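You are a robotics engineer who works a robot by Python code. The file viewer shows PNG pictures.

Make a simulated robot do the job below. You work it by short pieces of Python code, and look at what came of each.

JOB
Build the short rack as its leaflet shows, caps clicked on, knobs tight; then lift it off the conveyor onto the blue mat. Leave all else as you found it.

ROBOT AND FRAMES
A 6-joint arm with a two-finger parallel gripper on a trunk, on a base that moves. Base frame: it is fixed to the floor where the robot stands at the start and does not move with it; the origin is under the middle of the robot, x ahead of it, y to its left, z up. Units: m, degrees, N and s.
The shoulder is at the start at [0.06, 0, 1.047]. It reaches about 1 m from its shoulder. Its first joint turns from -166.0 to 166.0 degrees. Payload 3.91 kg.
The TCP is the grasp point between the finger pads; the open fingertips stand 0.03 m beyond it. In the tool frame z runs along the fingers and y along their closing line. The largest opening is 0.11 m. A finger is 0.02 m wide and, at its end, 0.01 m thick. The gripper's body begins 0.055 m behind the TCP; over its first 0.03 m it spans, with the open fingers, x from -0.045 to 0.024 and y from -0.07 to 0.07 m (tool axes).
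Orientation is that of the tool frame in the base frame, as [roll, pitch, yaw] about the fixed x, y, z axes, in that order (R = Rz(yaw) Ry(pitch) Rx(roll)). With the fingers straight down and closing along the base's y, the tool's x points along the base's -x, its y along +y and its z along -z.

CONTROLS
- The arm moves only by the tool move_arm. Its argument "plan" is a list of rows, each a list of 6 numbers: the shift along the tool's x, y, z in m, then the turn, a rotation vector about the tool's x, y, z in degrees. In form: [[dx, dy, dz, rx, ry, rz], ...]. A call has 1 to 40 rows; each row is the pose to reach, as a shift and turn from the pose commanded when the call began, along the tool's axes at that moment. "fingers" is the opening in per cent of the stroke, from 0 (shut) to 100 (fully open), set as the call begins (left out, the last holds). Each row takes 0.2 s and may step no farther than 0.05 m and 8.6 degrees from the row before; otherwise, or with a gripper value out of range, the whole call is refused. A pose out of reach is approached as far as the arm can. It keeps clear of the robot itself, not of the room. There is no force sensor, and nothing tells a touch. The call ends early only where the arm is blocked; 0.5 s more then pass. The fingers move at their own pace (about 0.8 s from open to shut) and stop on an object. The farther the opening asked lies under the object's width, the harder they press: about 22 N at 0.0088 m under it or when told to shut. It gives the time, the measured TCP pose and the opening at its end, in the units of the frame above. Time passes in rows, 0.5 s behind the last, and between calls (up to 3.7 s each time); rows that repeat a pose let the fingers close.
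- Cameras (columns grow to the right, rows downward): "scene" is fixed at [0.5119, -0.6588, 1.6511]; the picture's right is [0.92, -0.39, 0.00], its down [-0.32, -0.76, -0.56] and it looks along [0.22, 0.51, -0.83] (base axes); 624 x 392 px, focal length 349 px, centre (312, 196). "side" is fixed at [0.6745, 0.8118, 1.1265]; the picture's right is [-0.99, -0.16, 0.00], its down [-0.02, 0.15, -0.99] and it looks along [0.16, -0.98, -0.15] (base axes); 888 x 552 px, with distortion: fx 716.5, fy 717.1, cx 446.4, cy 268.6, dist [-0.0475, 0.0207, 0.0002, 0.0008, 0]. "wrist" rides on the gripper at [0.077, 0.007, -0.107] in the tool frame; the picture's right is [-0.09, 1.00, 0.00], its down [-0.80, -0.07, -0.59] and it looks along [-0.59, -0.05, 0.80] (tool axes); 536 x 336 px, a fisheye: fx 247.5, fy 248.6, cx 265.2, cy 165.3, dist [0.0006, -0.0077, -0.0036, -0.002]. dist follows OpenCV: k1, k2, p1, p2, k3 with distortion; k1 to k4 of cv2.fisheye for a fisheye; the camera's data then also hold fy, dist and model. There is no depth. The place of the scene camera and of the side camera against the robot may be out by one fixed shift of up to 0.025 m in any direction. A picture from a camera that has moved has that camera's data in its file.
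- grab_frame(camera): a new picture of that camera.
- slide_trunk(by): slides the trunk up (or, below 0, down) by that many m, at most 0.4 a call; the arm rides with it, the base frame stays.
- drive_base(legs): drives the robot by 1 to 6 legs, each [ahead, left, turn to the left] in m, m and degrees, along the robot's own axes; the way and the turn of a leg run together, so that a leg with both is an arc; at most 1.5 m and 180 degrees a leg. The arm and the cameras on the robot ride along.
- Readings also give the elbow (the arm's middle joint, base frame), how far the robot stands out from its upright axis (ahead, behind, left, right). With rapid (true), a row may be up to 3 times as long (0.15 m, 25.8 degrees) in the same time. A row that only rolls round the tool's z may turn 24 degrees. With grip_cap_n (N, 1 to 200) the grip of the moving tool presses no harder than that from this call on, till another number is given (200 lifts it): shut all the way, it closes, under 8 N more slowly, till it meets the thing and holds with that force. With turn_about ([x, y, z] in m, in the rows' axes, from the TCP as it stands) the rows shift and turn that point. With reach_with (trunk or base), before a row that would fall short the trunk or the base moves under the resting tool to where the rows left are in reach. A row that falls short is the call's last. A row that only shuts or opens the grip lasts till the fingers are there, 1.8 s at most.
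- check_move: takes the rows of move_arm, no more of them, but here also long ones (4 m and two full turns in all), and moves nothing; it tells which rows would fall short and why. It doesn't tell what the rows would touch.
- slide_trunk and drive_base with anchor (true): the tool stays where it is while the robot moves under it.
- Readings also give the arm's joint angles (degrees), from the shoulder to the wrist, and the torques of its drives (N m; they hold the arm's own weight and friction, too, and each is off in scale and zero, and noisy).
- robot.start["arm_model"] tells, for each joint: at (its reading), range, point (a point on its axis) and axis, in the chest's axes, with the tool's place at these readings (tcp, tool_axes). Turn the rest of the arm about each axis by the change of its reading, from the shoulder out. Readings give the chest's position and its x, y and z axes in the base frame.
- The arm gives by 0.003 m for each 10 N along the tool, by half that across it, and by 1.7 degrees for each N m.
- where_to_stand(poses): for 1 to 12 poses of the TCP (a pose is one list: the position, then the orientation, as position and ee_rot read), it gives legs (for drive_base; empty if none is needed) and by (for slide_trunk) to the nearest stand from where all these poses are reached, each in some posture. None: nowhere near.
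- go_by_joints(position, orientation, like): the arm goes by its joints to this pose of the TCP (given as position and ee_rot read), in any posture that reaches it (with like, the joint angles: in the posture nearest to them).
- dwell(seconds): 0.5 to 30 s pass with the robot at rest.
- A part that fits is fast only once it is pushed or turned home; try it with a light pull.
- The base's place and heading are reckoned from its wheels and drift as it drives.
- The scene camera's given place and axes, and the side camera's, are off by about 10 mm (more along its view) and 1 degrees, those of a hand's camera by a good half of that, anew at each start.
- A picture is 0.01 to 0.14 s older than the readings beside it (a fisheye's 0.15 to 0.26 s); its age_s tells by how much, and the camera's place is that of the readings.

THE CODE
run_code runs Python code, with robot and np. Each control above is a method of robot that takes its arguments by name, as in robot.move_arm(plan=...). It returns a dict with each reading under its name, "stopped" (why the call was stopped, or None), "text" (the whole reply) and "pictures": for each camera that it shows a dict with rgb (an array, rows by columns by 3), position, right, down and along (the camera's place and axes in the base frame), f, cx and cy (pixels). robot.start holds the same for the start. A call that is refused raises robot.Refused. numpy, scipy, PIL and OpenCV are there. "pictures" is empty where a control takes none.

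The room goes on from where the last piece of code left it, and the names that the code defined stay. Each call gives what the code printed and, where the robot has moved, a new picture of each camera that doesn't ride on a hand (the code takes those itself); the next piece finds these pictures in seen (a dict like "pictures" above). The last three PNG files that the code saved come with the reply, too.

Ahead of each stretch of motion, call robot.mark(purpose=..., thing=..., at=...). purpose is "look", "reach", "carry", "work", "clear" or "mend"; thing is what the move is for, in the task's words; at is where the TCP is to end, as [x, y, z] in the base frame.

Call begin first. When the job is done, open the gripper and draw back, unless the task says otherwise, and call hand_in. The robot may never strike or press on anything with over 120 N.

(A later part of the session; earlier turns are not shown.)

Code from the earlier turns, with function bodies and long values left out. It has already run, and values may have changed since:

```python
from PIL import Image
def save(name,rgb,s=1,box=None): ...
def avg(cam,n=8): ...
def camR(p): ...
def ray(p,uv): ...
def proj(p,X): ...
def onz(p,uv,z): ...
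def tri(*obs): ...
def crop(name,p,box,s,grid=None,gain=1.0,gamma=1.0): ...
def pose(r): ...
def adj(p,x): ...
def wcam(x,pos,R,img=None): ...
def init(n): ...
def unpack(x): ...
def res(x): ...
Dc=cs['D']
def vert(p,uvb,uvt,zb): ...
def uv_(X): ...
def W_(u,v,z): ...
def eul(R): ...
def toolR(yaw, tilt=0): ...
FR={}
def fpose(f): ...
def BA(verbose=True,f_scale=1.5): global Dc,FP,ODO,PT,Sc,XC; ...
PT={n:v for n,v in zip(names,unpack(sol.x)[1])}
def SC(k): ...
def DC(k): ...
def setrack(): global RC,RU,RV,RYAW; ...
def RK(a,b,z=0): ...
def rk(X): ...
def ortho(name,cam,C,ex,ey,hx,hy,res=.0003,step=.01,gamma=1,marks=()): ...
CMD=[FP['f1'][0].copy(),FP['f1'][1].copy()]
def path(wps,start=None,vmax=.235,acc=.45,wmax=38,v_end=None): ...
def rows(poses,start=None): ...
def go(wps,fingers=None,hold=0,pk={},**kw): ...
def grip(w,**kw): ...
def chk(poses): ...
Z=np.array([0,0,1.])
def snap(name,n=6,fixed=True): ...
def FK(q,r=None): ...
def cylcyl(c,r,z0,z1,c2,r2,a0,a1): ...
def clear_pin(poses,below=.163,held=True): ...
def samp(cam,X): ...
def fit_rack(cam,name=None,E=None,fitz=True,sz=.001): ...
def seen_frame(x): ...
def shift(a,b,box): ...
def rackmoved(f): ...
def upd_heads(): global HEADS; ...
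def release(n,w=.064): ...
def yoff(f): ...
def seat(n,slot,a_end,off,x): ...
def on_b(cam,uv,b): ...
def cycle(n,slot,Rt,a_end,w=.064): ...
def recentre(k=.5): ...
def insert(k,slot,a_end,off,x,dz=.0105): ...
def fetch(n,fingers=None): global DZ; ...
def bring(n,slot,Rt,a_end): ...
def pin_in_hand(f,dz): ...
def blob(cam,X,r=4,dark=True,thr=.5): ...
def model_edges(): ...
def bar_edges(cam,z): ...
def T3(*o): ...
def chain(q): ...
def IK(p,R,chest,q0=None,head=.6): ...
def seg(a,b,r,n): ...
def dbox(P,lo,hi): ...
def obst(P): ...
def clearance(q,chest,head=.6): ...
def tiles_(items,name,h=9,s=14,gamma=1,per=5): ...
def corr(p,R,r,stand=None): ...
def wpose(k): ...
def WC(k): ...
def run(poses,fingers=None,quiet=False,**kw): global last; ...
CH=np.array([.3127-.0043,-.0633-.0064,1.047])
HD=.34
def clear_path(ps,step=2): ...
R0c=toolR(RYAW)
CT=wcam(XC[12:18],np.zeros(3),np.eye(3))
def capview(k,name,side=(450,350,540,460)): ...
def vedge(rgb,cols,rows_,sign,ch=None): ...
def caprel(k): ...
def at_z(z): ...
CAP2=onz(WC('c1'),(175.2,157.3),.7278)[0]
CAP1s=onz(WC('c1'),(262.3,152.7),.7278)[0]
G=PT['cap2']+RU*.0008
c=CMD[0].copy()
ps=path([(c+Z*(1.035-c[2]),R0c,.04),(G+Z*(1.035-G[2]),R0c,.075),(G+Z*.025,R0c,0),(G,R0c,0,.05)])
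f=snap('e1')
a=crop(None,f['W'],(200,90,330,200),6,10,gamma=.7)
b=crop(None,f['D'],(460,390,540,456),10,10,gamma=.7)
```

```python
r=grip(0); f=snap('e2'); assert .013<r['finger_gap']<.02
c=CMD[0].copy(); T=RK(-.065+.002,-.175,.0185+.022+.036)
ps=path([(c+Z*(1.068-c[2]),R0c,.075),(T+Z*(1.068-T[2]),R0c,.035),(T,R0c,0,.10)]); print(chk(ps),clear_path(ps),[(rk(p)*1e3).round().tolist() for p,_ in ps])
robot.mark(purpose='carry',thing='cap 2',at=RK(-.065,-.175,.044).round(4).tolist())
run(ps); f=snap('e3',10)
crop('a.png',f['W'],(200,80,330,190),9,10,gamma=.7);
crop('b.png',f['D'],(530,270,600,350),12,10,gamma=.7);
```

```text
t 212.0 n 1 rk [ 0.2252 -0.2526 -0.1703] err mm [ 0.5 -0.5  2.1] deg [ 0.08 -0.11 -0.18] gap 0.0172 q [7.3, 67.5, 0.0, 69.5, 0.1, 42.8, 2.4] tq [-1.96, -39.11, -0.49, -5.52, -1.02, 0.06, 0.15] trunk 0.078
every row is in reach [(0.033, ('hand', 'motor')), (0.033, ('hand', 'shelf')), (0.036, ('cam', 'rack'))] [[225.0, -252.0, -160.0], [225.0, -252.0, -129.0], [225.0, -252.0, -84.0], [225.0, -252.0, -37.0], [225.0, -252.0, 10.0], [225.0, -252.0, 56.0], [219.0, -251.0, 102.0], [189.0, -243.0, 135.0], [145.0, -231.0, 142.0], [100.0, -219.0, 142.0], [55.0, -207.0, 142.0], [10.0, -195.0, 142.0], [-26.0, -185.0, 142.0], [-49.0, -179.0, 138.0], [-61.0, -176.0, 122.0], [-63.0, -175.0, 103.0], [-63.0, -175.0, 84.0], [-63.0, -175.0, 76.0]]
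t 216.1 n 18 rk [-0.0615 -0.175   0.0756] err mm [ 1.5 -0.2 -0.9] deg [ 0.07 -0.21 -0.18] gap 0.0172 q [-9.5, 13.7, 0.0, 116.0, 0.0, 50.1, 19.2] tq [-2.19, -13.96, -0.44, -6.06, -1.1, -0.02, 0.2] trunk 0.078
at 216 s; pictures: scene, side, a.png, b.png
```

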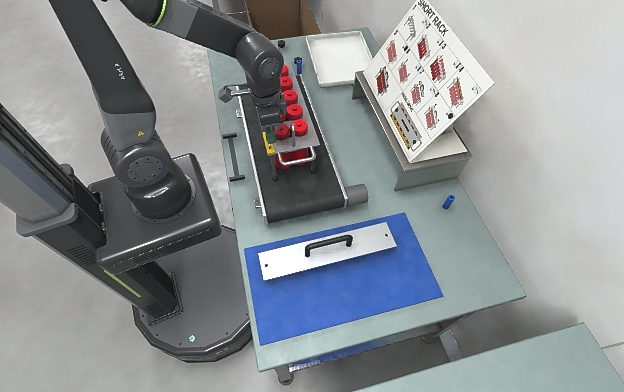

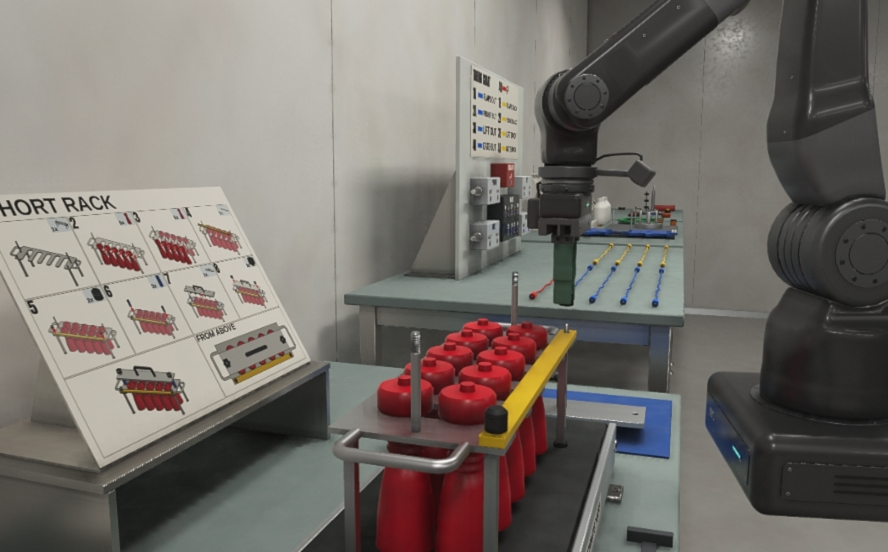

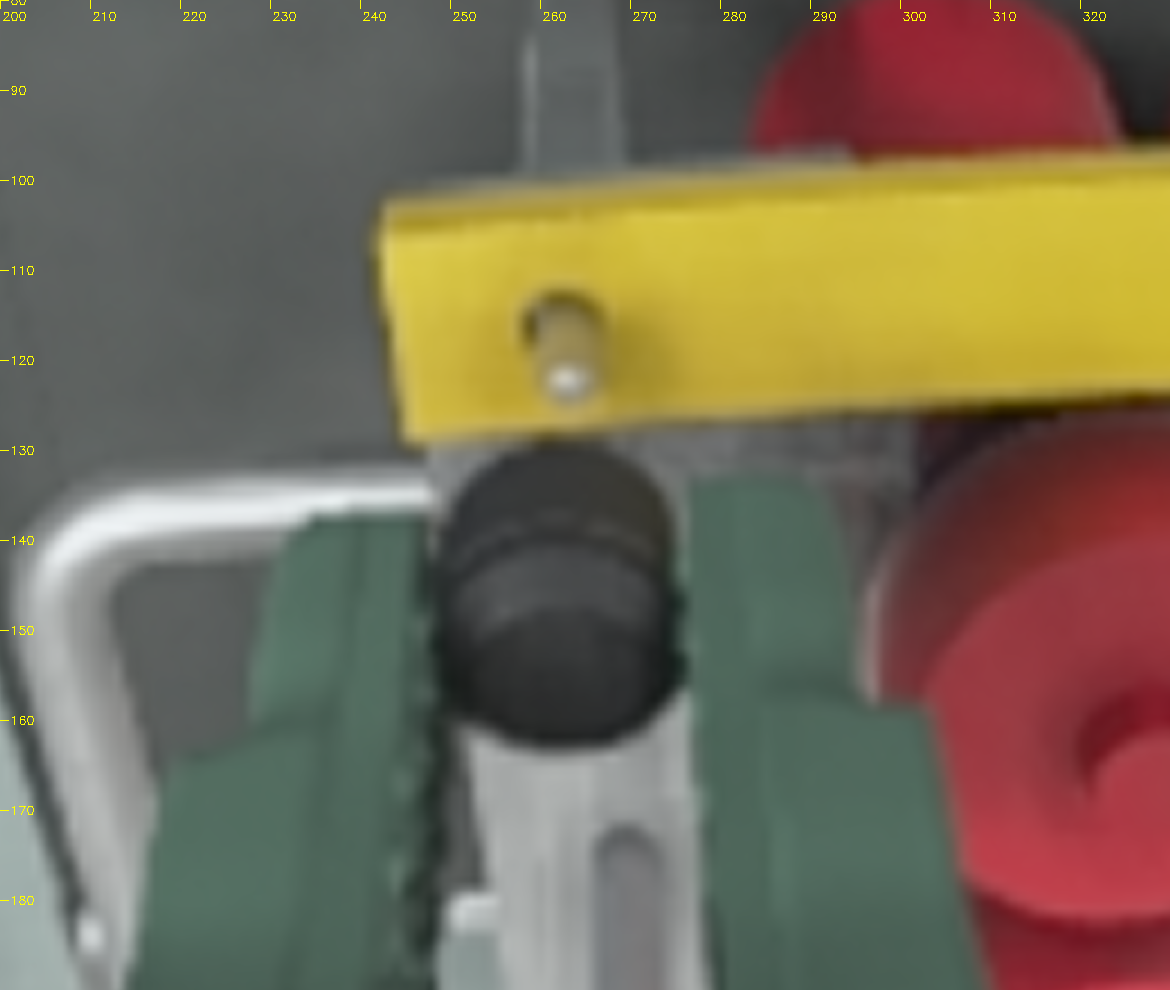

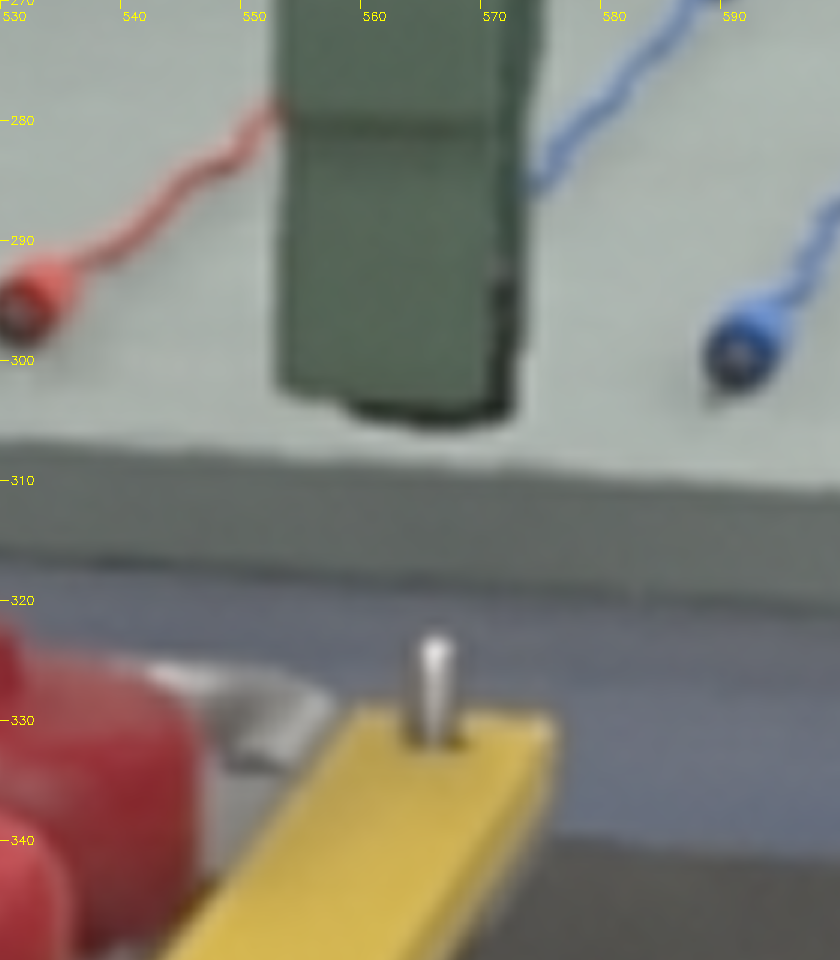

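```python
p,R=wpose('e3'); print(rk(p))
print('cap right edge',on_b(Dc,(573,303),-.175),'bottom near',on_b(Dc,(566,305.9),-.175+.0085),'pin',on_b(Dc,(566.2,323.3),-.175),'finger',on_b(Dc,(553,302.6),-.175+.0175),on_b(Dc,(570.7,304),-.175+.009))
for dz in(.026,.027): print('cap centre',dz,onz(CT,(262.2,146.3),dz)[0])
zt_=p[2]-(RC[2]+.0185)
print('pin tip (wrist)',onz(CT,(263,122),zt_+.0008)[0],'pin at bar',onz(CT,(263.2,116.8),zt_+.0105)[0],'by reading',R.T@(PT['pinR_top']-p))
```

```text
[-0.0614 -0.1752  0.0765]
cap right edge [-0.073  -0.175   0.0446] bottom near [-0.0659 -0.1665  0.0421] pin [-0.0654 -0.175   0.019 ] finger [-0.0516 -0.1575  0.0469] [-0.0715 -0.166   0.0449]
cap centre 0.026 [ 0.0036 -0.      0.026 ]
cap centre 0.027 [ 0.0029 -0.0001  0.027 ]
pin tip (wrist) [0.0042 0.0003 0.0588] pin at bar [0.0038 0.0003 0.0685] by reading [0.0036 0.0001 0.0582]
at 216 s; pictures: none, as the robot has not moved
```

```python
c=CMD[0]+CMD[1]@np.array([.001,.0003,0])
robot.mark(purpose='work',thing='cap 2',at=RK(-.0625,-.175,.043).round(4).tolist())
go([(c-Z*.008,None,.003,.05),(c-Z*.020,None,0,.04),(c-Z*.0410,None,0,.02)]); f=snap('e4',10); print(rk(wpose('e4')[0]))
def caprel(k,fr=(156,172),br=(108,128)):
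    rgb=FR[k]['W']['rgb']; far=vedge(rgb,(260,266),fr,1); bar=vedge(rgb,(256,268),br,-1,(-.5,-.5,1))
    return round(far,2),round(bar,2),round(far-bar,2)
print(caprel('e3',br=(95,110)),caprel('e4'))
capview('e4','a.png',(535,295,595,355)); rackmoved(f)
```

```text
t 218.0 n 8 rk [-0.064  -0.1746  0.0417] err mm [-0.   0.1  6.2] deg [ 0.   -0.61 -0.08] gap 0.0177 q [-9.7, 18.3, 0.0, 118.8, 0.0, 42.4, 19.4] tq [-1.87, -8.06, -0.39, 1.59, 0.14, 0.75, 0.16] trunk 0.078
[-0.0635 -0.1745  0.0422]
(163.84, 101.02, 62.82) (163.27, 121.0, 42.28)
rack shift px: legL [ 0.52 -6.59  0.93] footR [0.29 0.06 0.98] scene handleR [0.07 0.01 0.97] scene foot [0.14 0.14 0.85]
at 218 s; pictures: scene, side, a.png
```

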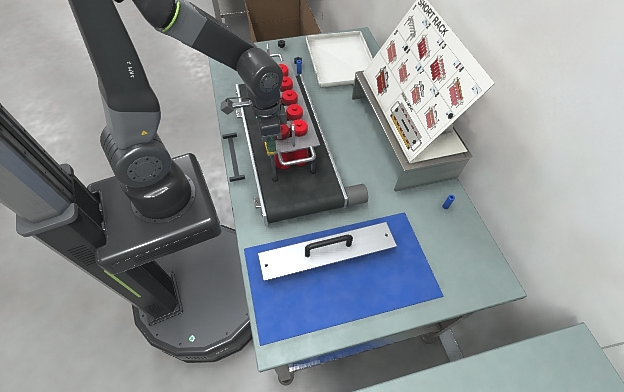

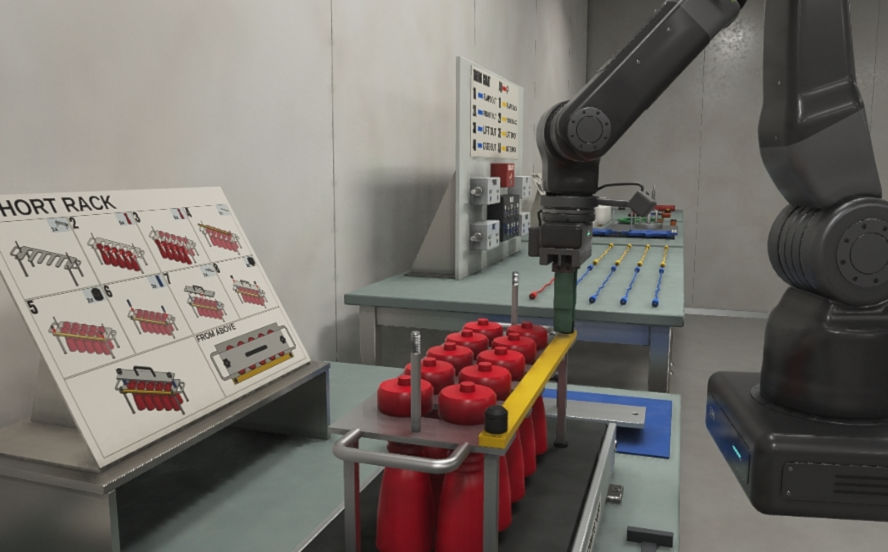

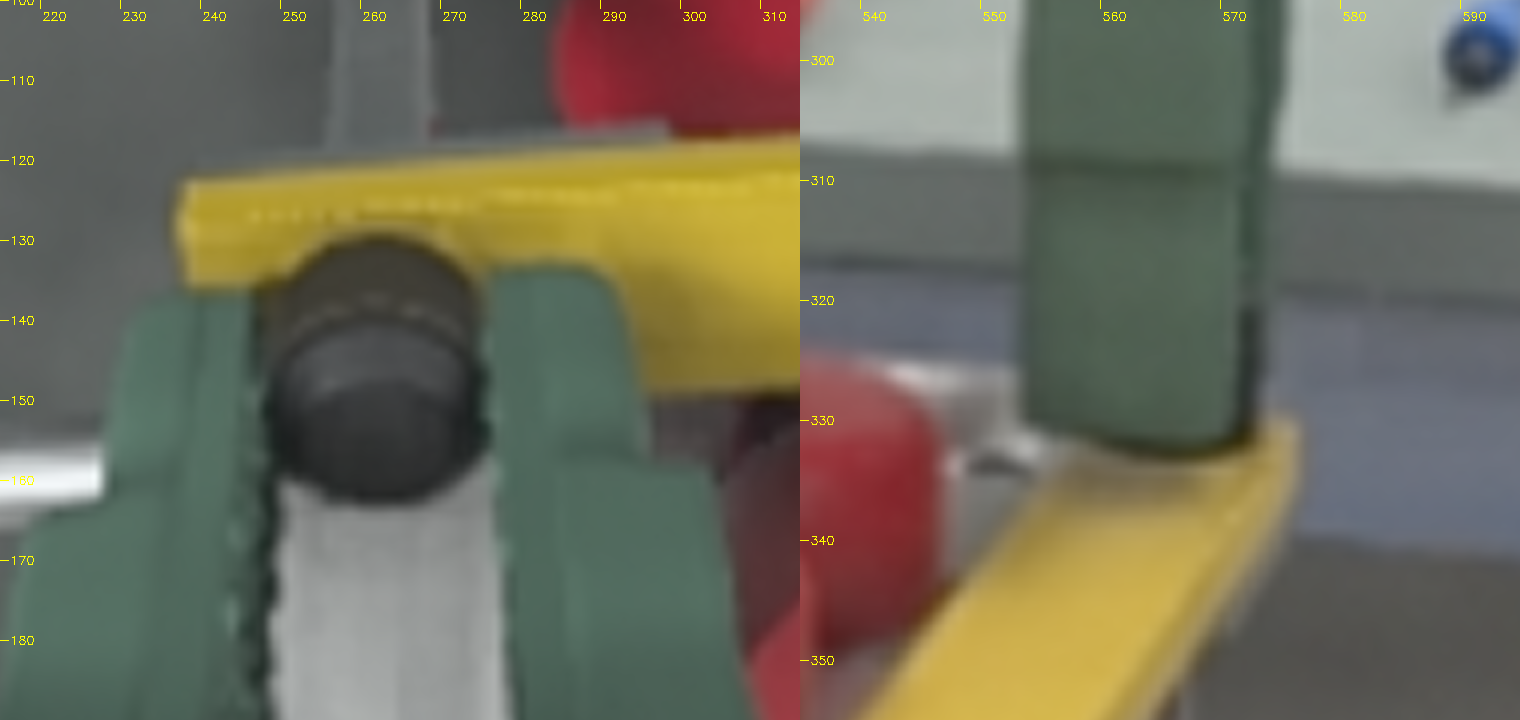

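```python
c=CMD[0].copy()
run([(c+Z*z,CMD[1]) for z in(.004,.007,.0086)]); f=snap('e5',10); print(caprel('e5'),rk(wpose('e5')[0]))
capview('e5','a.png',(535,295,595,355))
```

```text
t 218.8 n 3 rk [-0.0639 -0.1747  0.0416] err mm [ 0.1  0.  -2.5] deg [ 0.15 -0.33 -0.08] gap 0.0171 q [-9.6, 18.1, 0.0, 118.8, 0.1, 42.7, 19.2] tq [-0.71, -17.74, -0.53, -4.25, -1.78, 0.93, 0.18] trunk 0.078
(164.88, 121.91, 42.97) [-0.0633 -0.1744  0.0426]
at 219 s; pictures: scene, side, a.png
```

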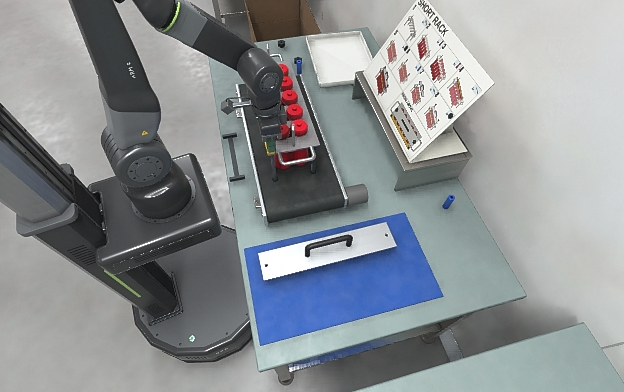

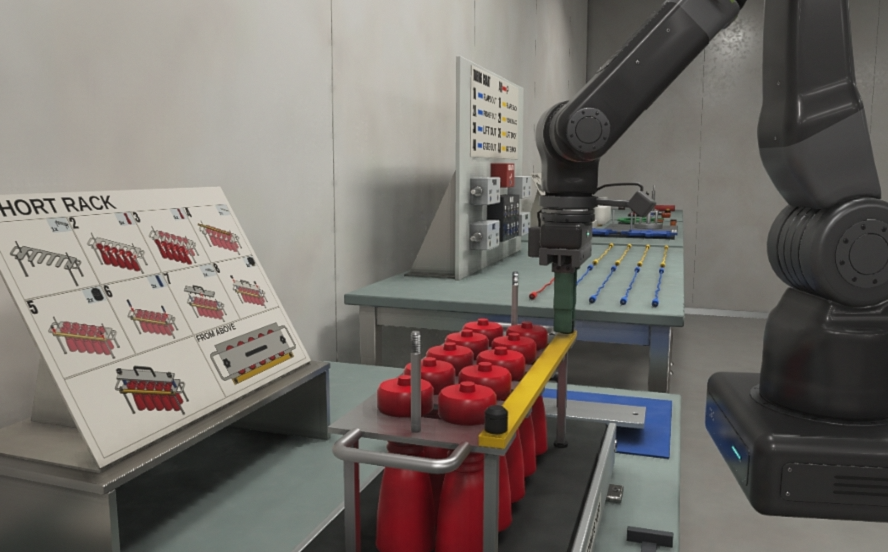

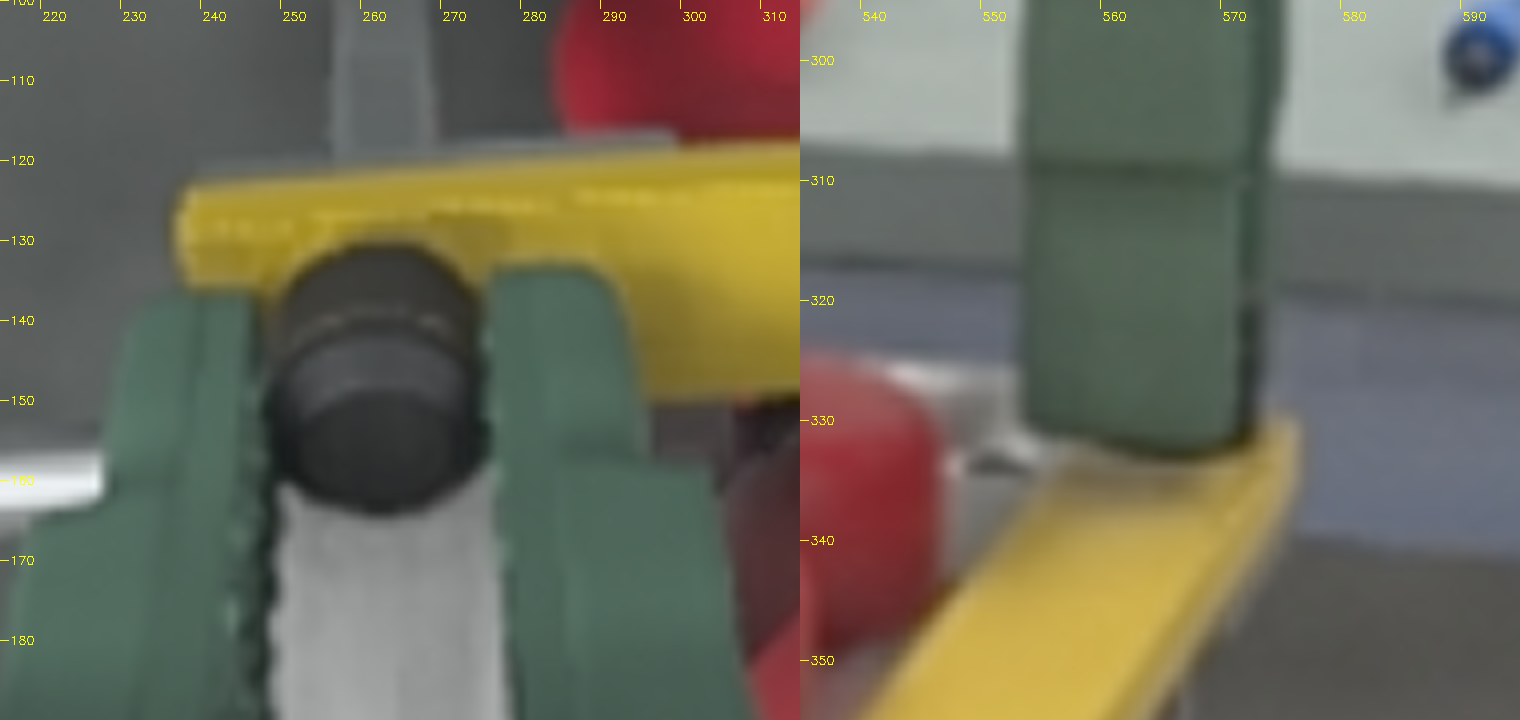

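```python
def go_checked(ps,fingers=None,minc=.015,**kw):
    t=chk(ps); cl=clear_path(ps); print(len(ps),t,cl); assert 'every row' in t and cl[0][0]>=minc
    return run(ps,fingers,**kw)
Rs=toolR(RYAW+32,24); SLR=PT['sleeveR_top'].copy()
GS=SLR-Z*.022-Rs[:,2]*.03
c=CMD[0].copy()
hov=GS+Z*.055-Rs[:,2]*.02
ps=path([(c+Z*(1.065-c[2]),R0c,.04),(RK(.13,-.33,.13),toolR(RYAW+16,12),.1),(hov+Z*.04-Rs[:,2]*.03,Rs,.03),(hov,Rs)])
print(chk(ps),clear_path(ps),[(rk(p)*1e3).round().tolist() for p,_ in ps])
ps2=path([(GS,Rs)],start=(hov,Rs)); print(chk(ps2),clear_path(ps2),IK(GS,Rs,CH,None,HD),IK(hov,Rs,CH,None,HD))
```

```text
every row is in reach [(0.038, ('hand', 'studs')), (0.059, ('hand', 'leaf')), (0.066, ('wrist', 'studs'))] [[-64.0, -175.0, 57.0], [-64.0, -175.0, 87.0], [-56.0, -181.0, 129.0], [-22.0, -209.0, 137.0], [14.0, -238.0, 135.0], [51.0, -266.0, 134.0], [88.0, -293.0, 130.0], [128.0, -316.0, 122.0], [169.0, -332.0, 109.0], [210.0, -343.0, 91.0], [252.0, -349.0, 71.0], [293.0, -356.0, 52.0], [334.0, -362.0, 32.0], [376.0, -369.0, 12.0], [409.0, -373.0, -15.0], [417.0, -371.0, -45.0], [420.0, -369.0, -65.0], [421.0, -368.0, -72.0]]
every row is in reach [(0.037, ('hand', 'shelf')), (0.054, ('fore', 'leaf')), (0.055, ('hand', 'leaf'))] (array([ 20.2057,  84.2395,   0.    ,  22.6973,  19.3236,  56.5089,
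       -51.0063]), np.float64(6.437754475760484e-09)) (array([ 20.619 ,  76.907 ,   0.    ,  26.6304,  18.7605,  59.8523,
       -50.1449]), np.float64(1.2018872232705323e-11))
at 219 s; pictures: scene, side
```

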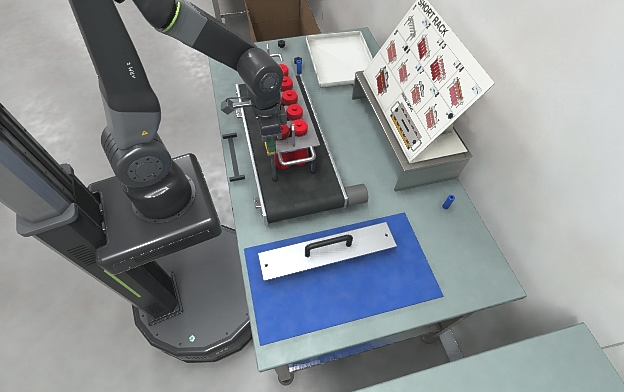

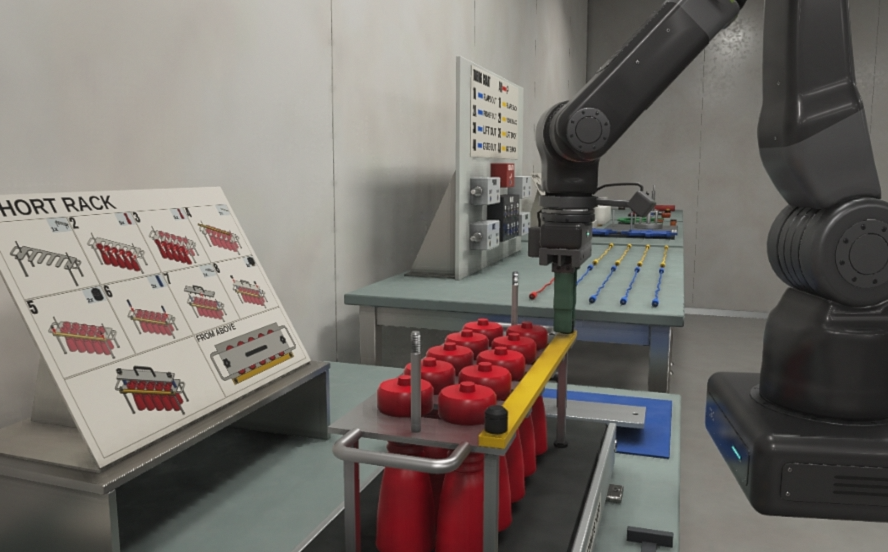

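```python
robot.mark(purpose='clear',thing='cap 2',at=CMD[0].round(4).tolist())
grip(.036,quiet=True)
robot.mark(purpose='reach',thing='blue sleeve 1',at=GS.round(4).tolist())
run(ps); f=snap('h1',8)
c_=WC('h1'); print(proj(c_,[SLR,SLR-Z*.056]))
crop('a.png',f['W'],(200,40,330,170),8,10,gamma=.8);
a=crop(None,f['D'],(545,300,590,345),16,10,gamma=.7); b=crop(None,f['D'],(472,397,517,442),16,10,gamma=.7); Image.fromarray(np.hstack([a,b])).save('b.png')
```

```text
t 223.8 n 18 rk [ 0.4203 -0.3697 -0.0732] err mm [-1.4 -1.4 -0.7] deg [ 0.    0.   -0.38] gap 0.0362 q [20.7, 76.3, 0.0, 27.5, 18.8, 59.3, -50.1] tq [-1.56, -47.29, -0.5, -9.84, -0.84, -0.28, 0.11] trunk 0.078
[[263.2299 101.8524]
 [261.4315  60.7159]]
at 224 s; pictures: scene, side, a.png, b.png
```

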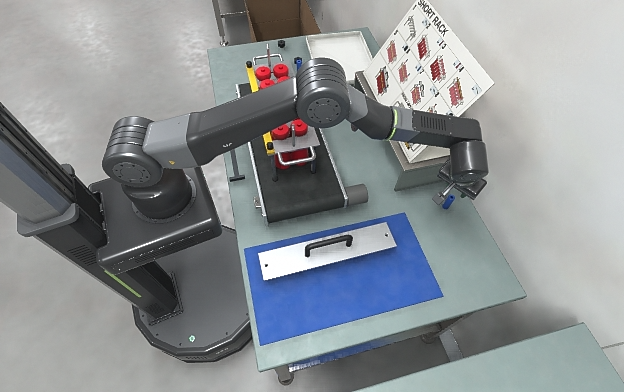

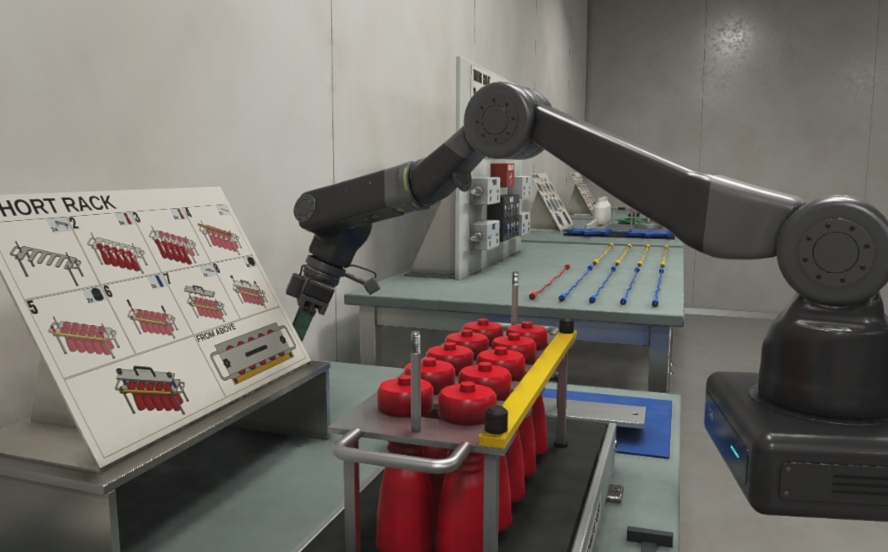

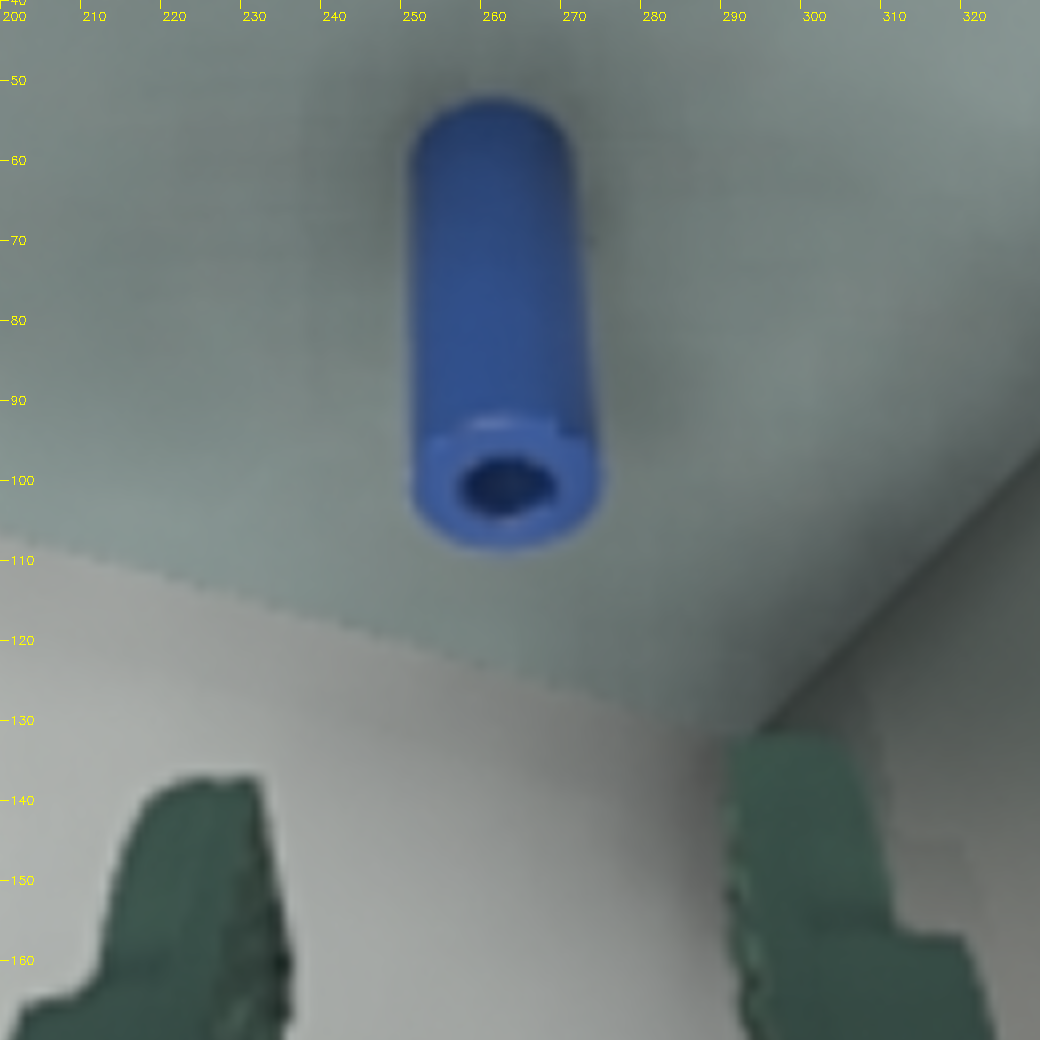

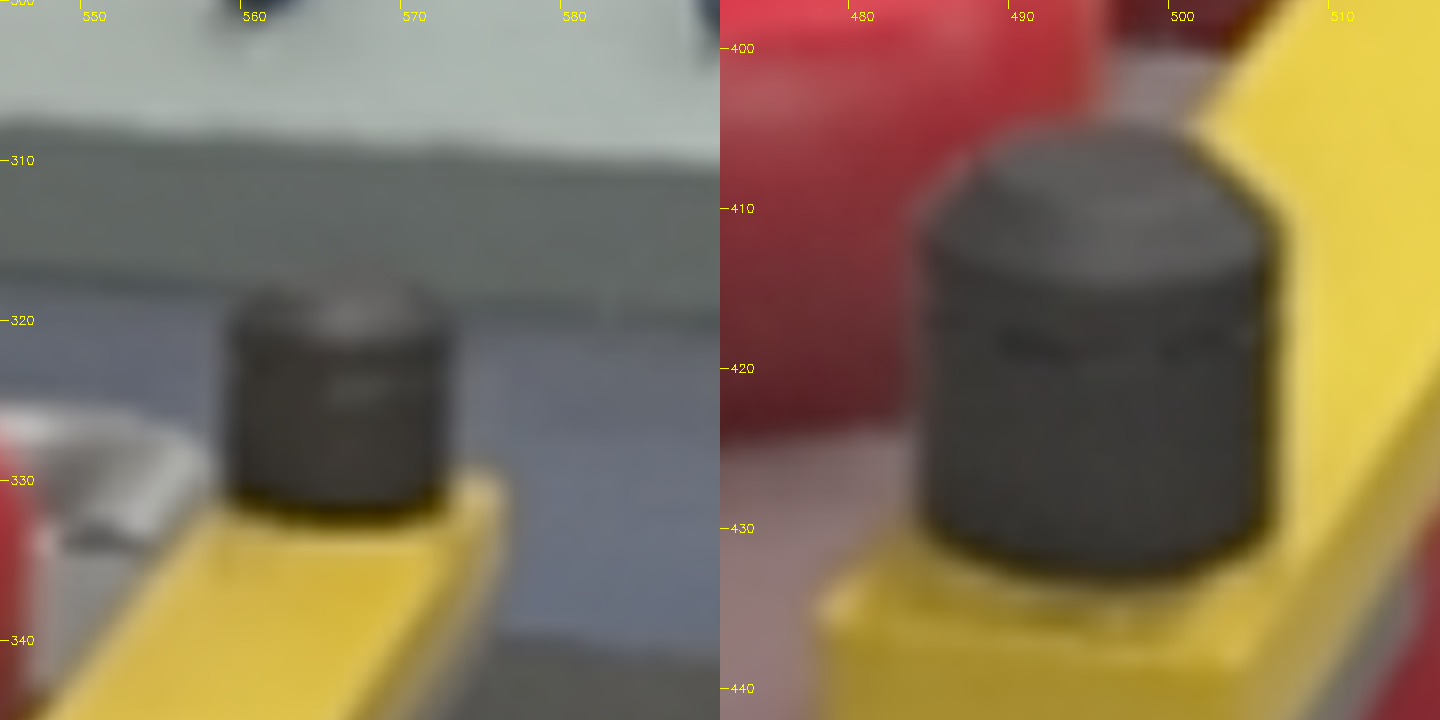

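```python
print('cap bottoms',on_b(Dc,(566,332.9),-.166),on_b(Dc,(496,433.6),.184))
S1=onz(c_,(263.4,100.7),SLR[2])[0]; print(S1-SLR, onz(c_,(261.4,52),.7185)[0]-S1)
CMD[0]=CMD[0]+.7*(wpose('h1')[0]-CMD[0])
GS=S1-Z*.022-Rs[:,2]*.03
go_checked(path([(GS+Z*.03,Rs,.02),(GS,Rs,0,.06)])); snap('h2',6,False)
r=grip(0); f=snap('h3',8,False)
a=crop(None,FR['h2']['W'],(210,70,320,190),6,10,gamma=.8); b=crop(None,f['W'],(210,70,320,190),6,10,gamma=.8); Image.fromarray(np.hstack([a,b])).save('a.png')
print(proj(WC('h2'),[S1,S1-Z*.056]))
```

```text
cap bottoms [-0.0668 -0.166   0.0091] [-0.0683  0.184   0.0088]
[-0.0013 -0.0003  0.    ] [-0.0085 -0.0028 -0.0562]
6 every row is in reach [(0.038, ('hand', 'shelf')), (0.054, ('fore', 'leaf')), (0.055, ('hand', 'leaf'))]
t 225.5 n 6 rk [ 0.4279 -0.3647 -0.1459] err mm [ 0.8 -0.6 -0.1] deg [ 0.    0.   -0.38] gap 0.0362 q [20.1, 83.5, 0.0, 24.1, 19.4, 55.6, -50.9] tq [-1.98, -47.9, -0.35, -9.49, -0.92, -0.17, 0.15] trunk 0.078
t 226.5 n 1 rk [ 0.4283 -0.3647 -0.1461] err mm [ 1.2 -0.6 -0.3] deg [ 0.08  0.04 -0.34] gap 0.0176 q [20.1, 83.6, 0.0, 23.8, 19.4, 55.8, -50.9] tq [-1.95, -47.18, -0.49, -9.38, -0.87, -0.23, 0.14] trunk 0.078
[[264.4324 178.6378]
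 [261.8101 109.6775]]
at 227 s; pictures: scene, side, a.png
```

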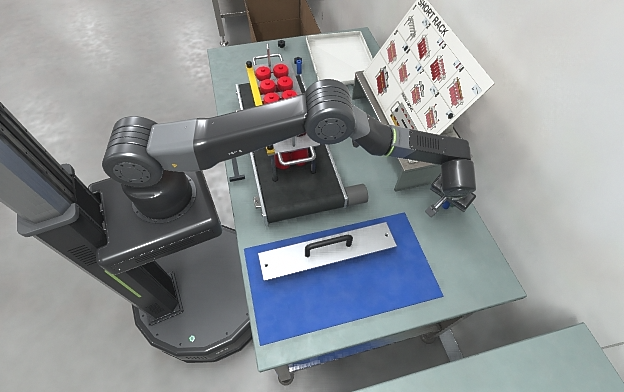

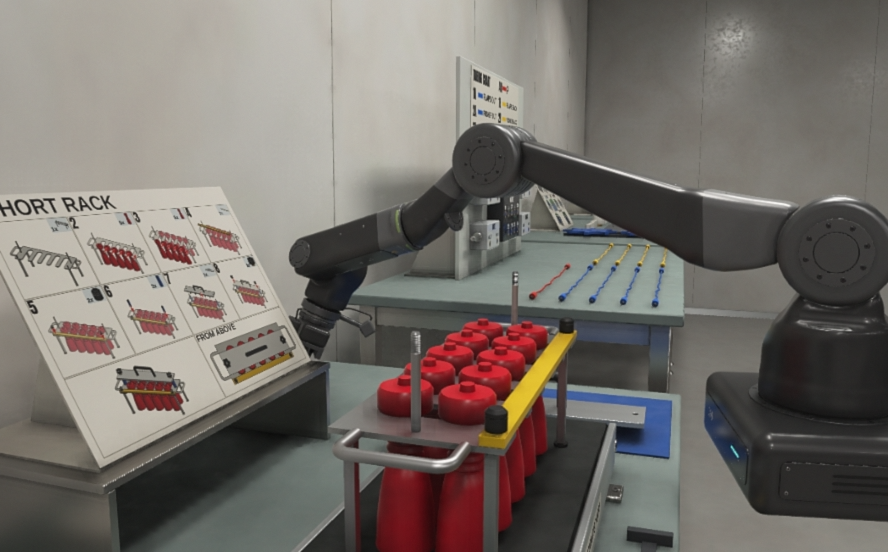

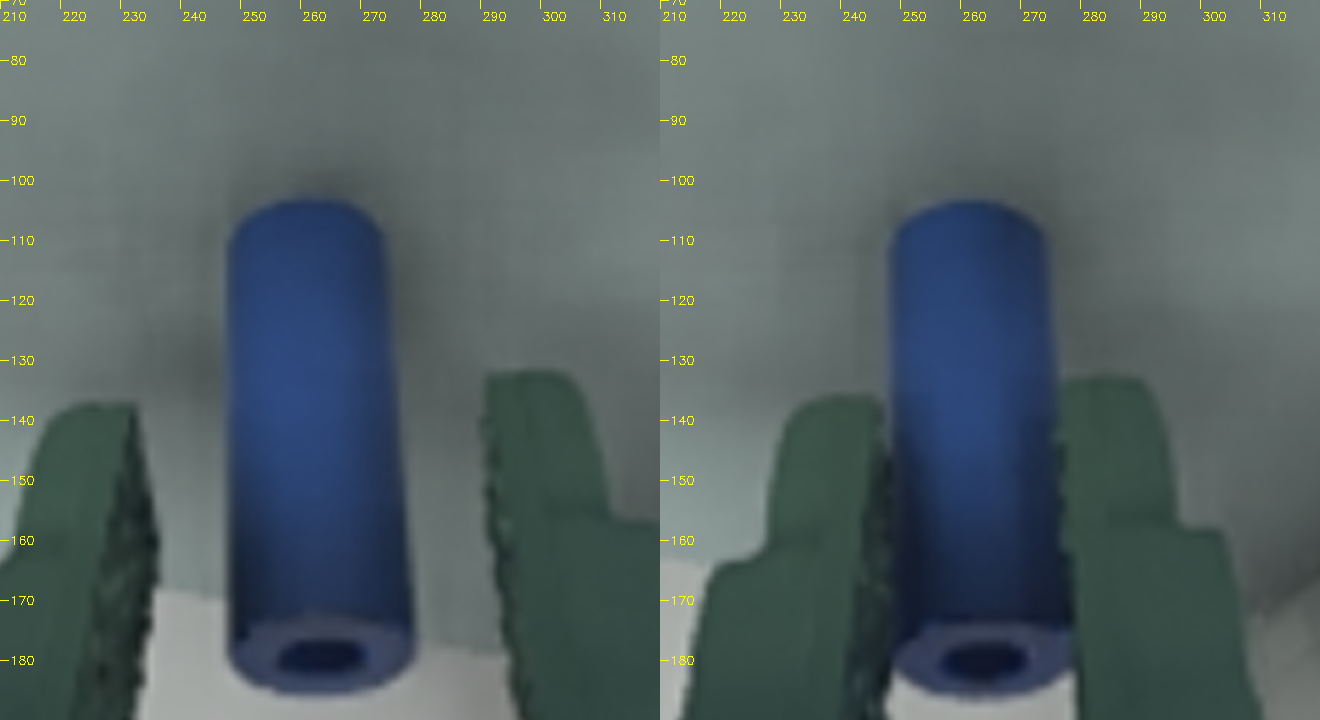

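```python
p,R=wpose('h3'); SB=R.T@(S1-Z*.056-p); SB[1]=0; print('sleeve bottom in tool',SB)
c=CMD[0].copy(); T=RK(0,-.175,.0795+.014)-Rs@SB
ps=path([(c+Z*.09-RU*.01,Rs,.06),(RK(.16,-.29,0)+Z*(T[2]+.012-RC[2]),Rs,.10),(T+Z*.012,Rs,.01),(T,Rs,0,.05)])
print([(rk(p+Rs@SB)*1e3).round().tolist() for p,_ in ps])
robot.mark(purpose='carry',thing='blue sleeve 1',at=(RK(0,-.175,0)-Rs@SB).round(4).tolist())
go_checked(ps); f=snap('h4',10)
crop('a.png',f['W'],(220,50,310,190),8,10,gamma=.8);
crop('b.png',f['D'],(485,195,565,295),11,10,gamma=.7);
```

```text
sleeve bottom in tool [0.0139 0.     0.06  ]
[[436.0, -358.0, -194.0], [432.0, -358.0, -166.0], [420.0, -355.0, -126.0], [395.0, -349.0, -89.0], [362.0, -339.0, -60.0], [329.0, -330.0, -32.0], [296.0, -320.0, -3.0], [263.0, -311.0, 26.0], [229.0, -301.0, 54.0], [194.0, -287.0, 77.0], [156.0, -270.0, 94.0], [117.0, -249.0, 103.0], [79.0, -226.0, 106.0], [46.0, -204.0, 106.0], [21.0, -189.0, 106.0], [7.0, -179.0, 105.0], [1.0, -175.0, 100.0], [0.0, -175.0, 94.0]]
18 every row is in reach [(0.04, ('hand', 'shelf')), (0.054, ('hand', 'leaf')), (0.057, ('fore', 'leaf'))]
t 231.0 n 18 rk [-0.0128 -0.1801  0.1543] err mm [-2.6  1.5  0.3] deg [ 0.    0.   -0.38] gap 0.0176 q [-0.7, 3.8, 0.0, 111.5, 12.7, 42.9, -29.1] tq [-1.83, -10.13, -0.38, -9.19, -0.92, -0.45, 0.1] trunk 0.078
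at 231 s; pictures: scene, side, a.png, b.png
```

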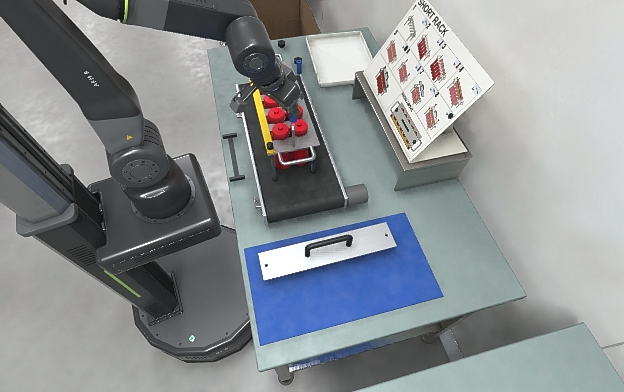

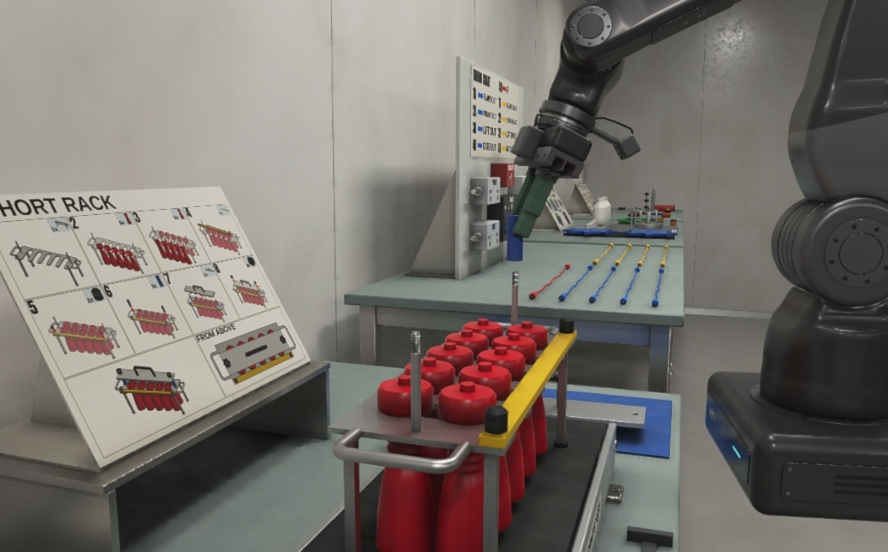

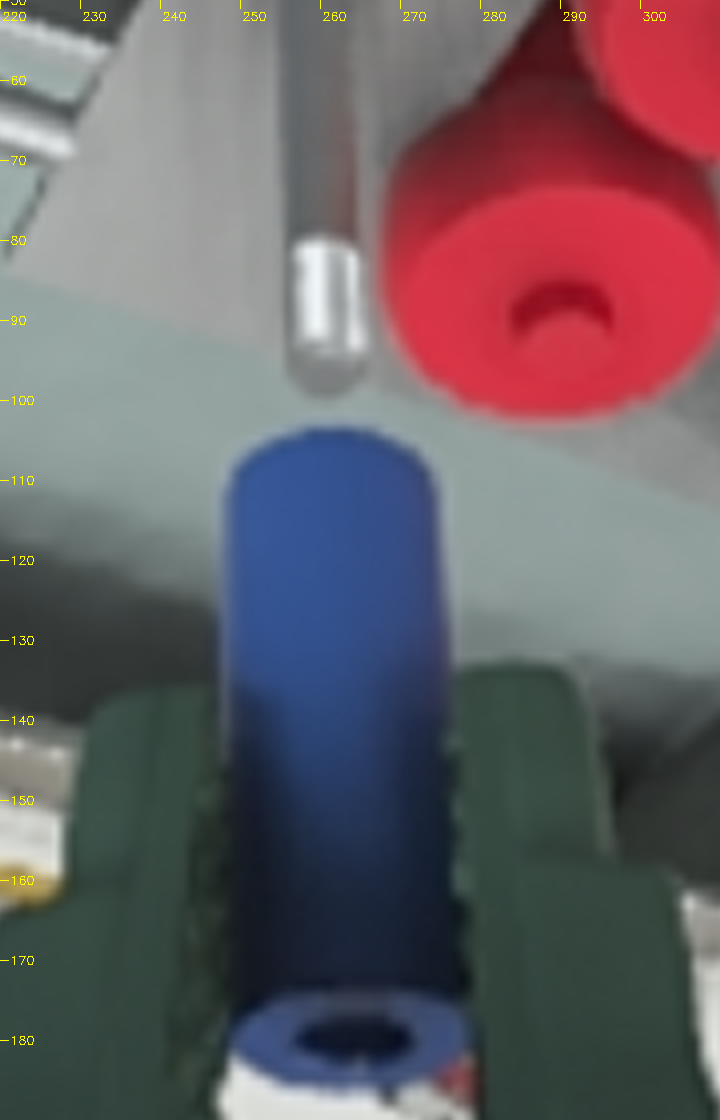

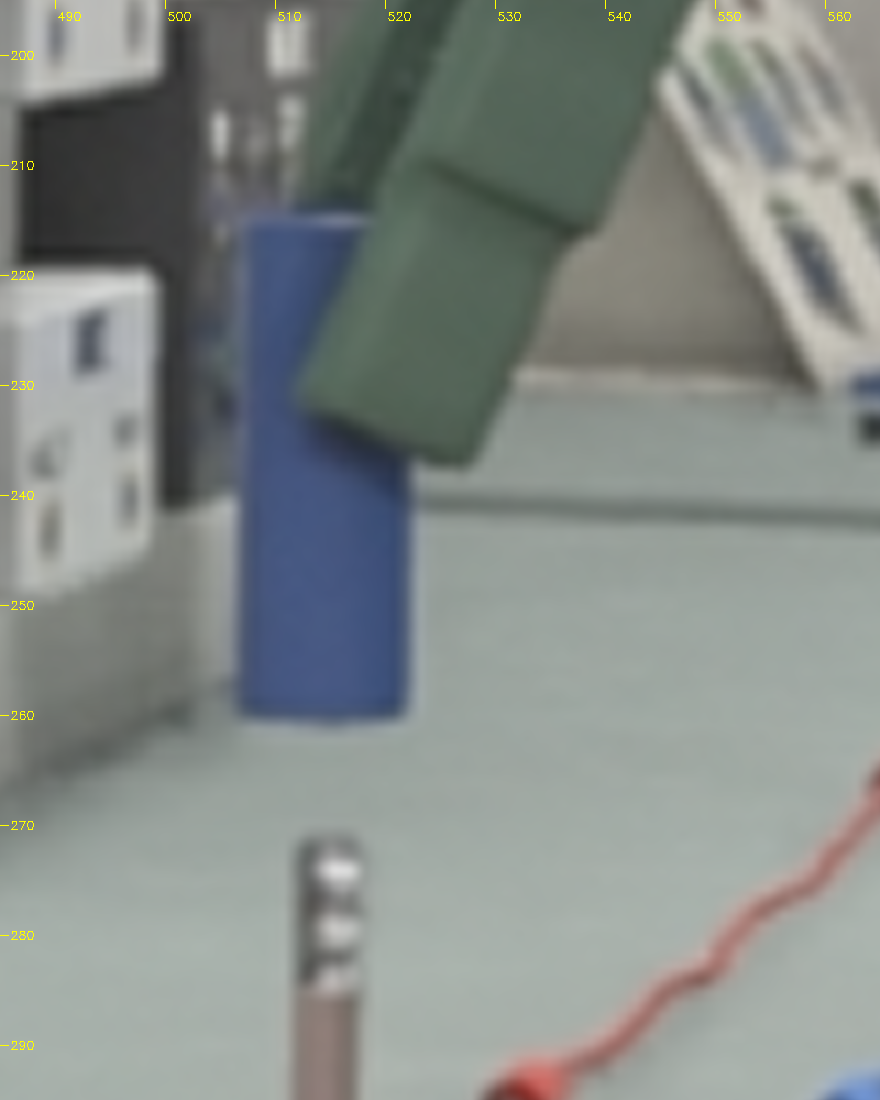

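```python
c_=WC('h4')
def colx(rgb,rows_,cols,ch,sign=1):
    g=(np.asarray(rgb,float)@np.array(ch))[rows_[0]:rows_[1]].mean(0); G=np.gradient(g)*sign; out=[]
    for s,(a,b) in zip((1,-1),cols):
        j=a+np.argmax(s*G[a:b]); w=np.clip(s*G[j-1:j+2],0,None); out.append((w*np.arange(j-1,j+2)).sum()/w.sum())
    return np.round(out,2),round(float(np.mean(out)),2)
BL=(-.5,-.5,1)
print(colx(f['W']['rgb'],(111,116),((242,254),(268,280)),BL),colx(f['D']['rgb'],(252,259),((502,511),(518,526)),BL),colx(f['D']['rgb'],(274,280),((508,515),(515,521)),(1,1,1),-1))
Xs=tri((c_,(261.2,110)),(Dc,(514.4,259.8))); Xt=tri((c_,(260.5,97)),(Dc,(515.05,271.6))); Xu=tri((c_,(264.2,179.7)),(Dc,(514.9,214.6)))
for X in(Xs,Xt,Xu): print(rk(X[0]),X[1])
```

```text
(array([248.08, 274.87]), 261.47) (array([506.91, 522.08]), 514.5) (array([511.61, 514.43]), 513.02)
[-0.0004 -0.174   0.0938] [array([-0.2,  1. ]), array([0.4, 0.5])]
[-0.0009 -0.1742  0.0796] [array([-0.,  0.]), array([0., 0.])]
[ 0.0001 -0.1732  0.1497] [array([-0.1,  0.5]), array([0.1, 0.2])]
at 231 s; pictures: none, as the robot has not moved
```

```python
c=CMD[0]-RU*.0006-RV*.0004
go([(c-Z*.008,None,.002,.04),(c-Z*.026,None,0,.03),(c-Z*.080,None,0,.07),(c-Z*.0928,None,0,.03)]); f=snap('h5',6); rackmoved(f)
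a=crop(None,f['W'],(215,70,315,200),6,10,gamma=.8); b=crop(None,f['D'],(485,255,565,345),780/90,10,gamma=.7); Image.fromarray(np.hstack([a,b[:780]])).save('a.png')
```

```text
t 233.7 n 11 rk [-0.0114 -0.1816  0.0612] err mm [-0.9  0.2  0. ] deg [ 0.12 -0.06 -0.14] gap 0.0176 q [0.3, 15.4, 0.0, 117.9, 21.3, 25.8, -40.0] tq [-1.03, -13.75, -0.73, -8.63, -1.19, -1.36, 0.16] trunk 0.078
rack shift px: legL [ 0.62 -5.69  0.94] footR [0.26 0.07 0.98] scene handleR [0.04 0.08 0.98] scene foot [0.12 0.17 0.87]
at 234 s; pictures: scene, side, a.png
```

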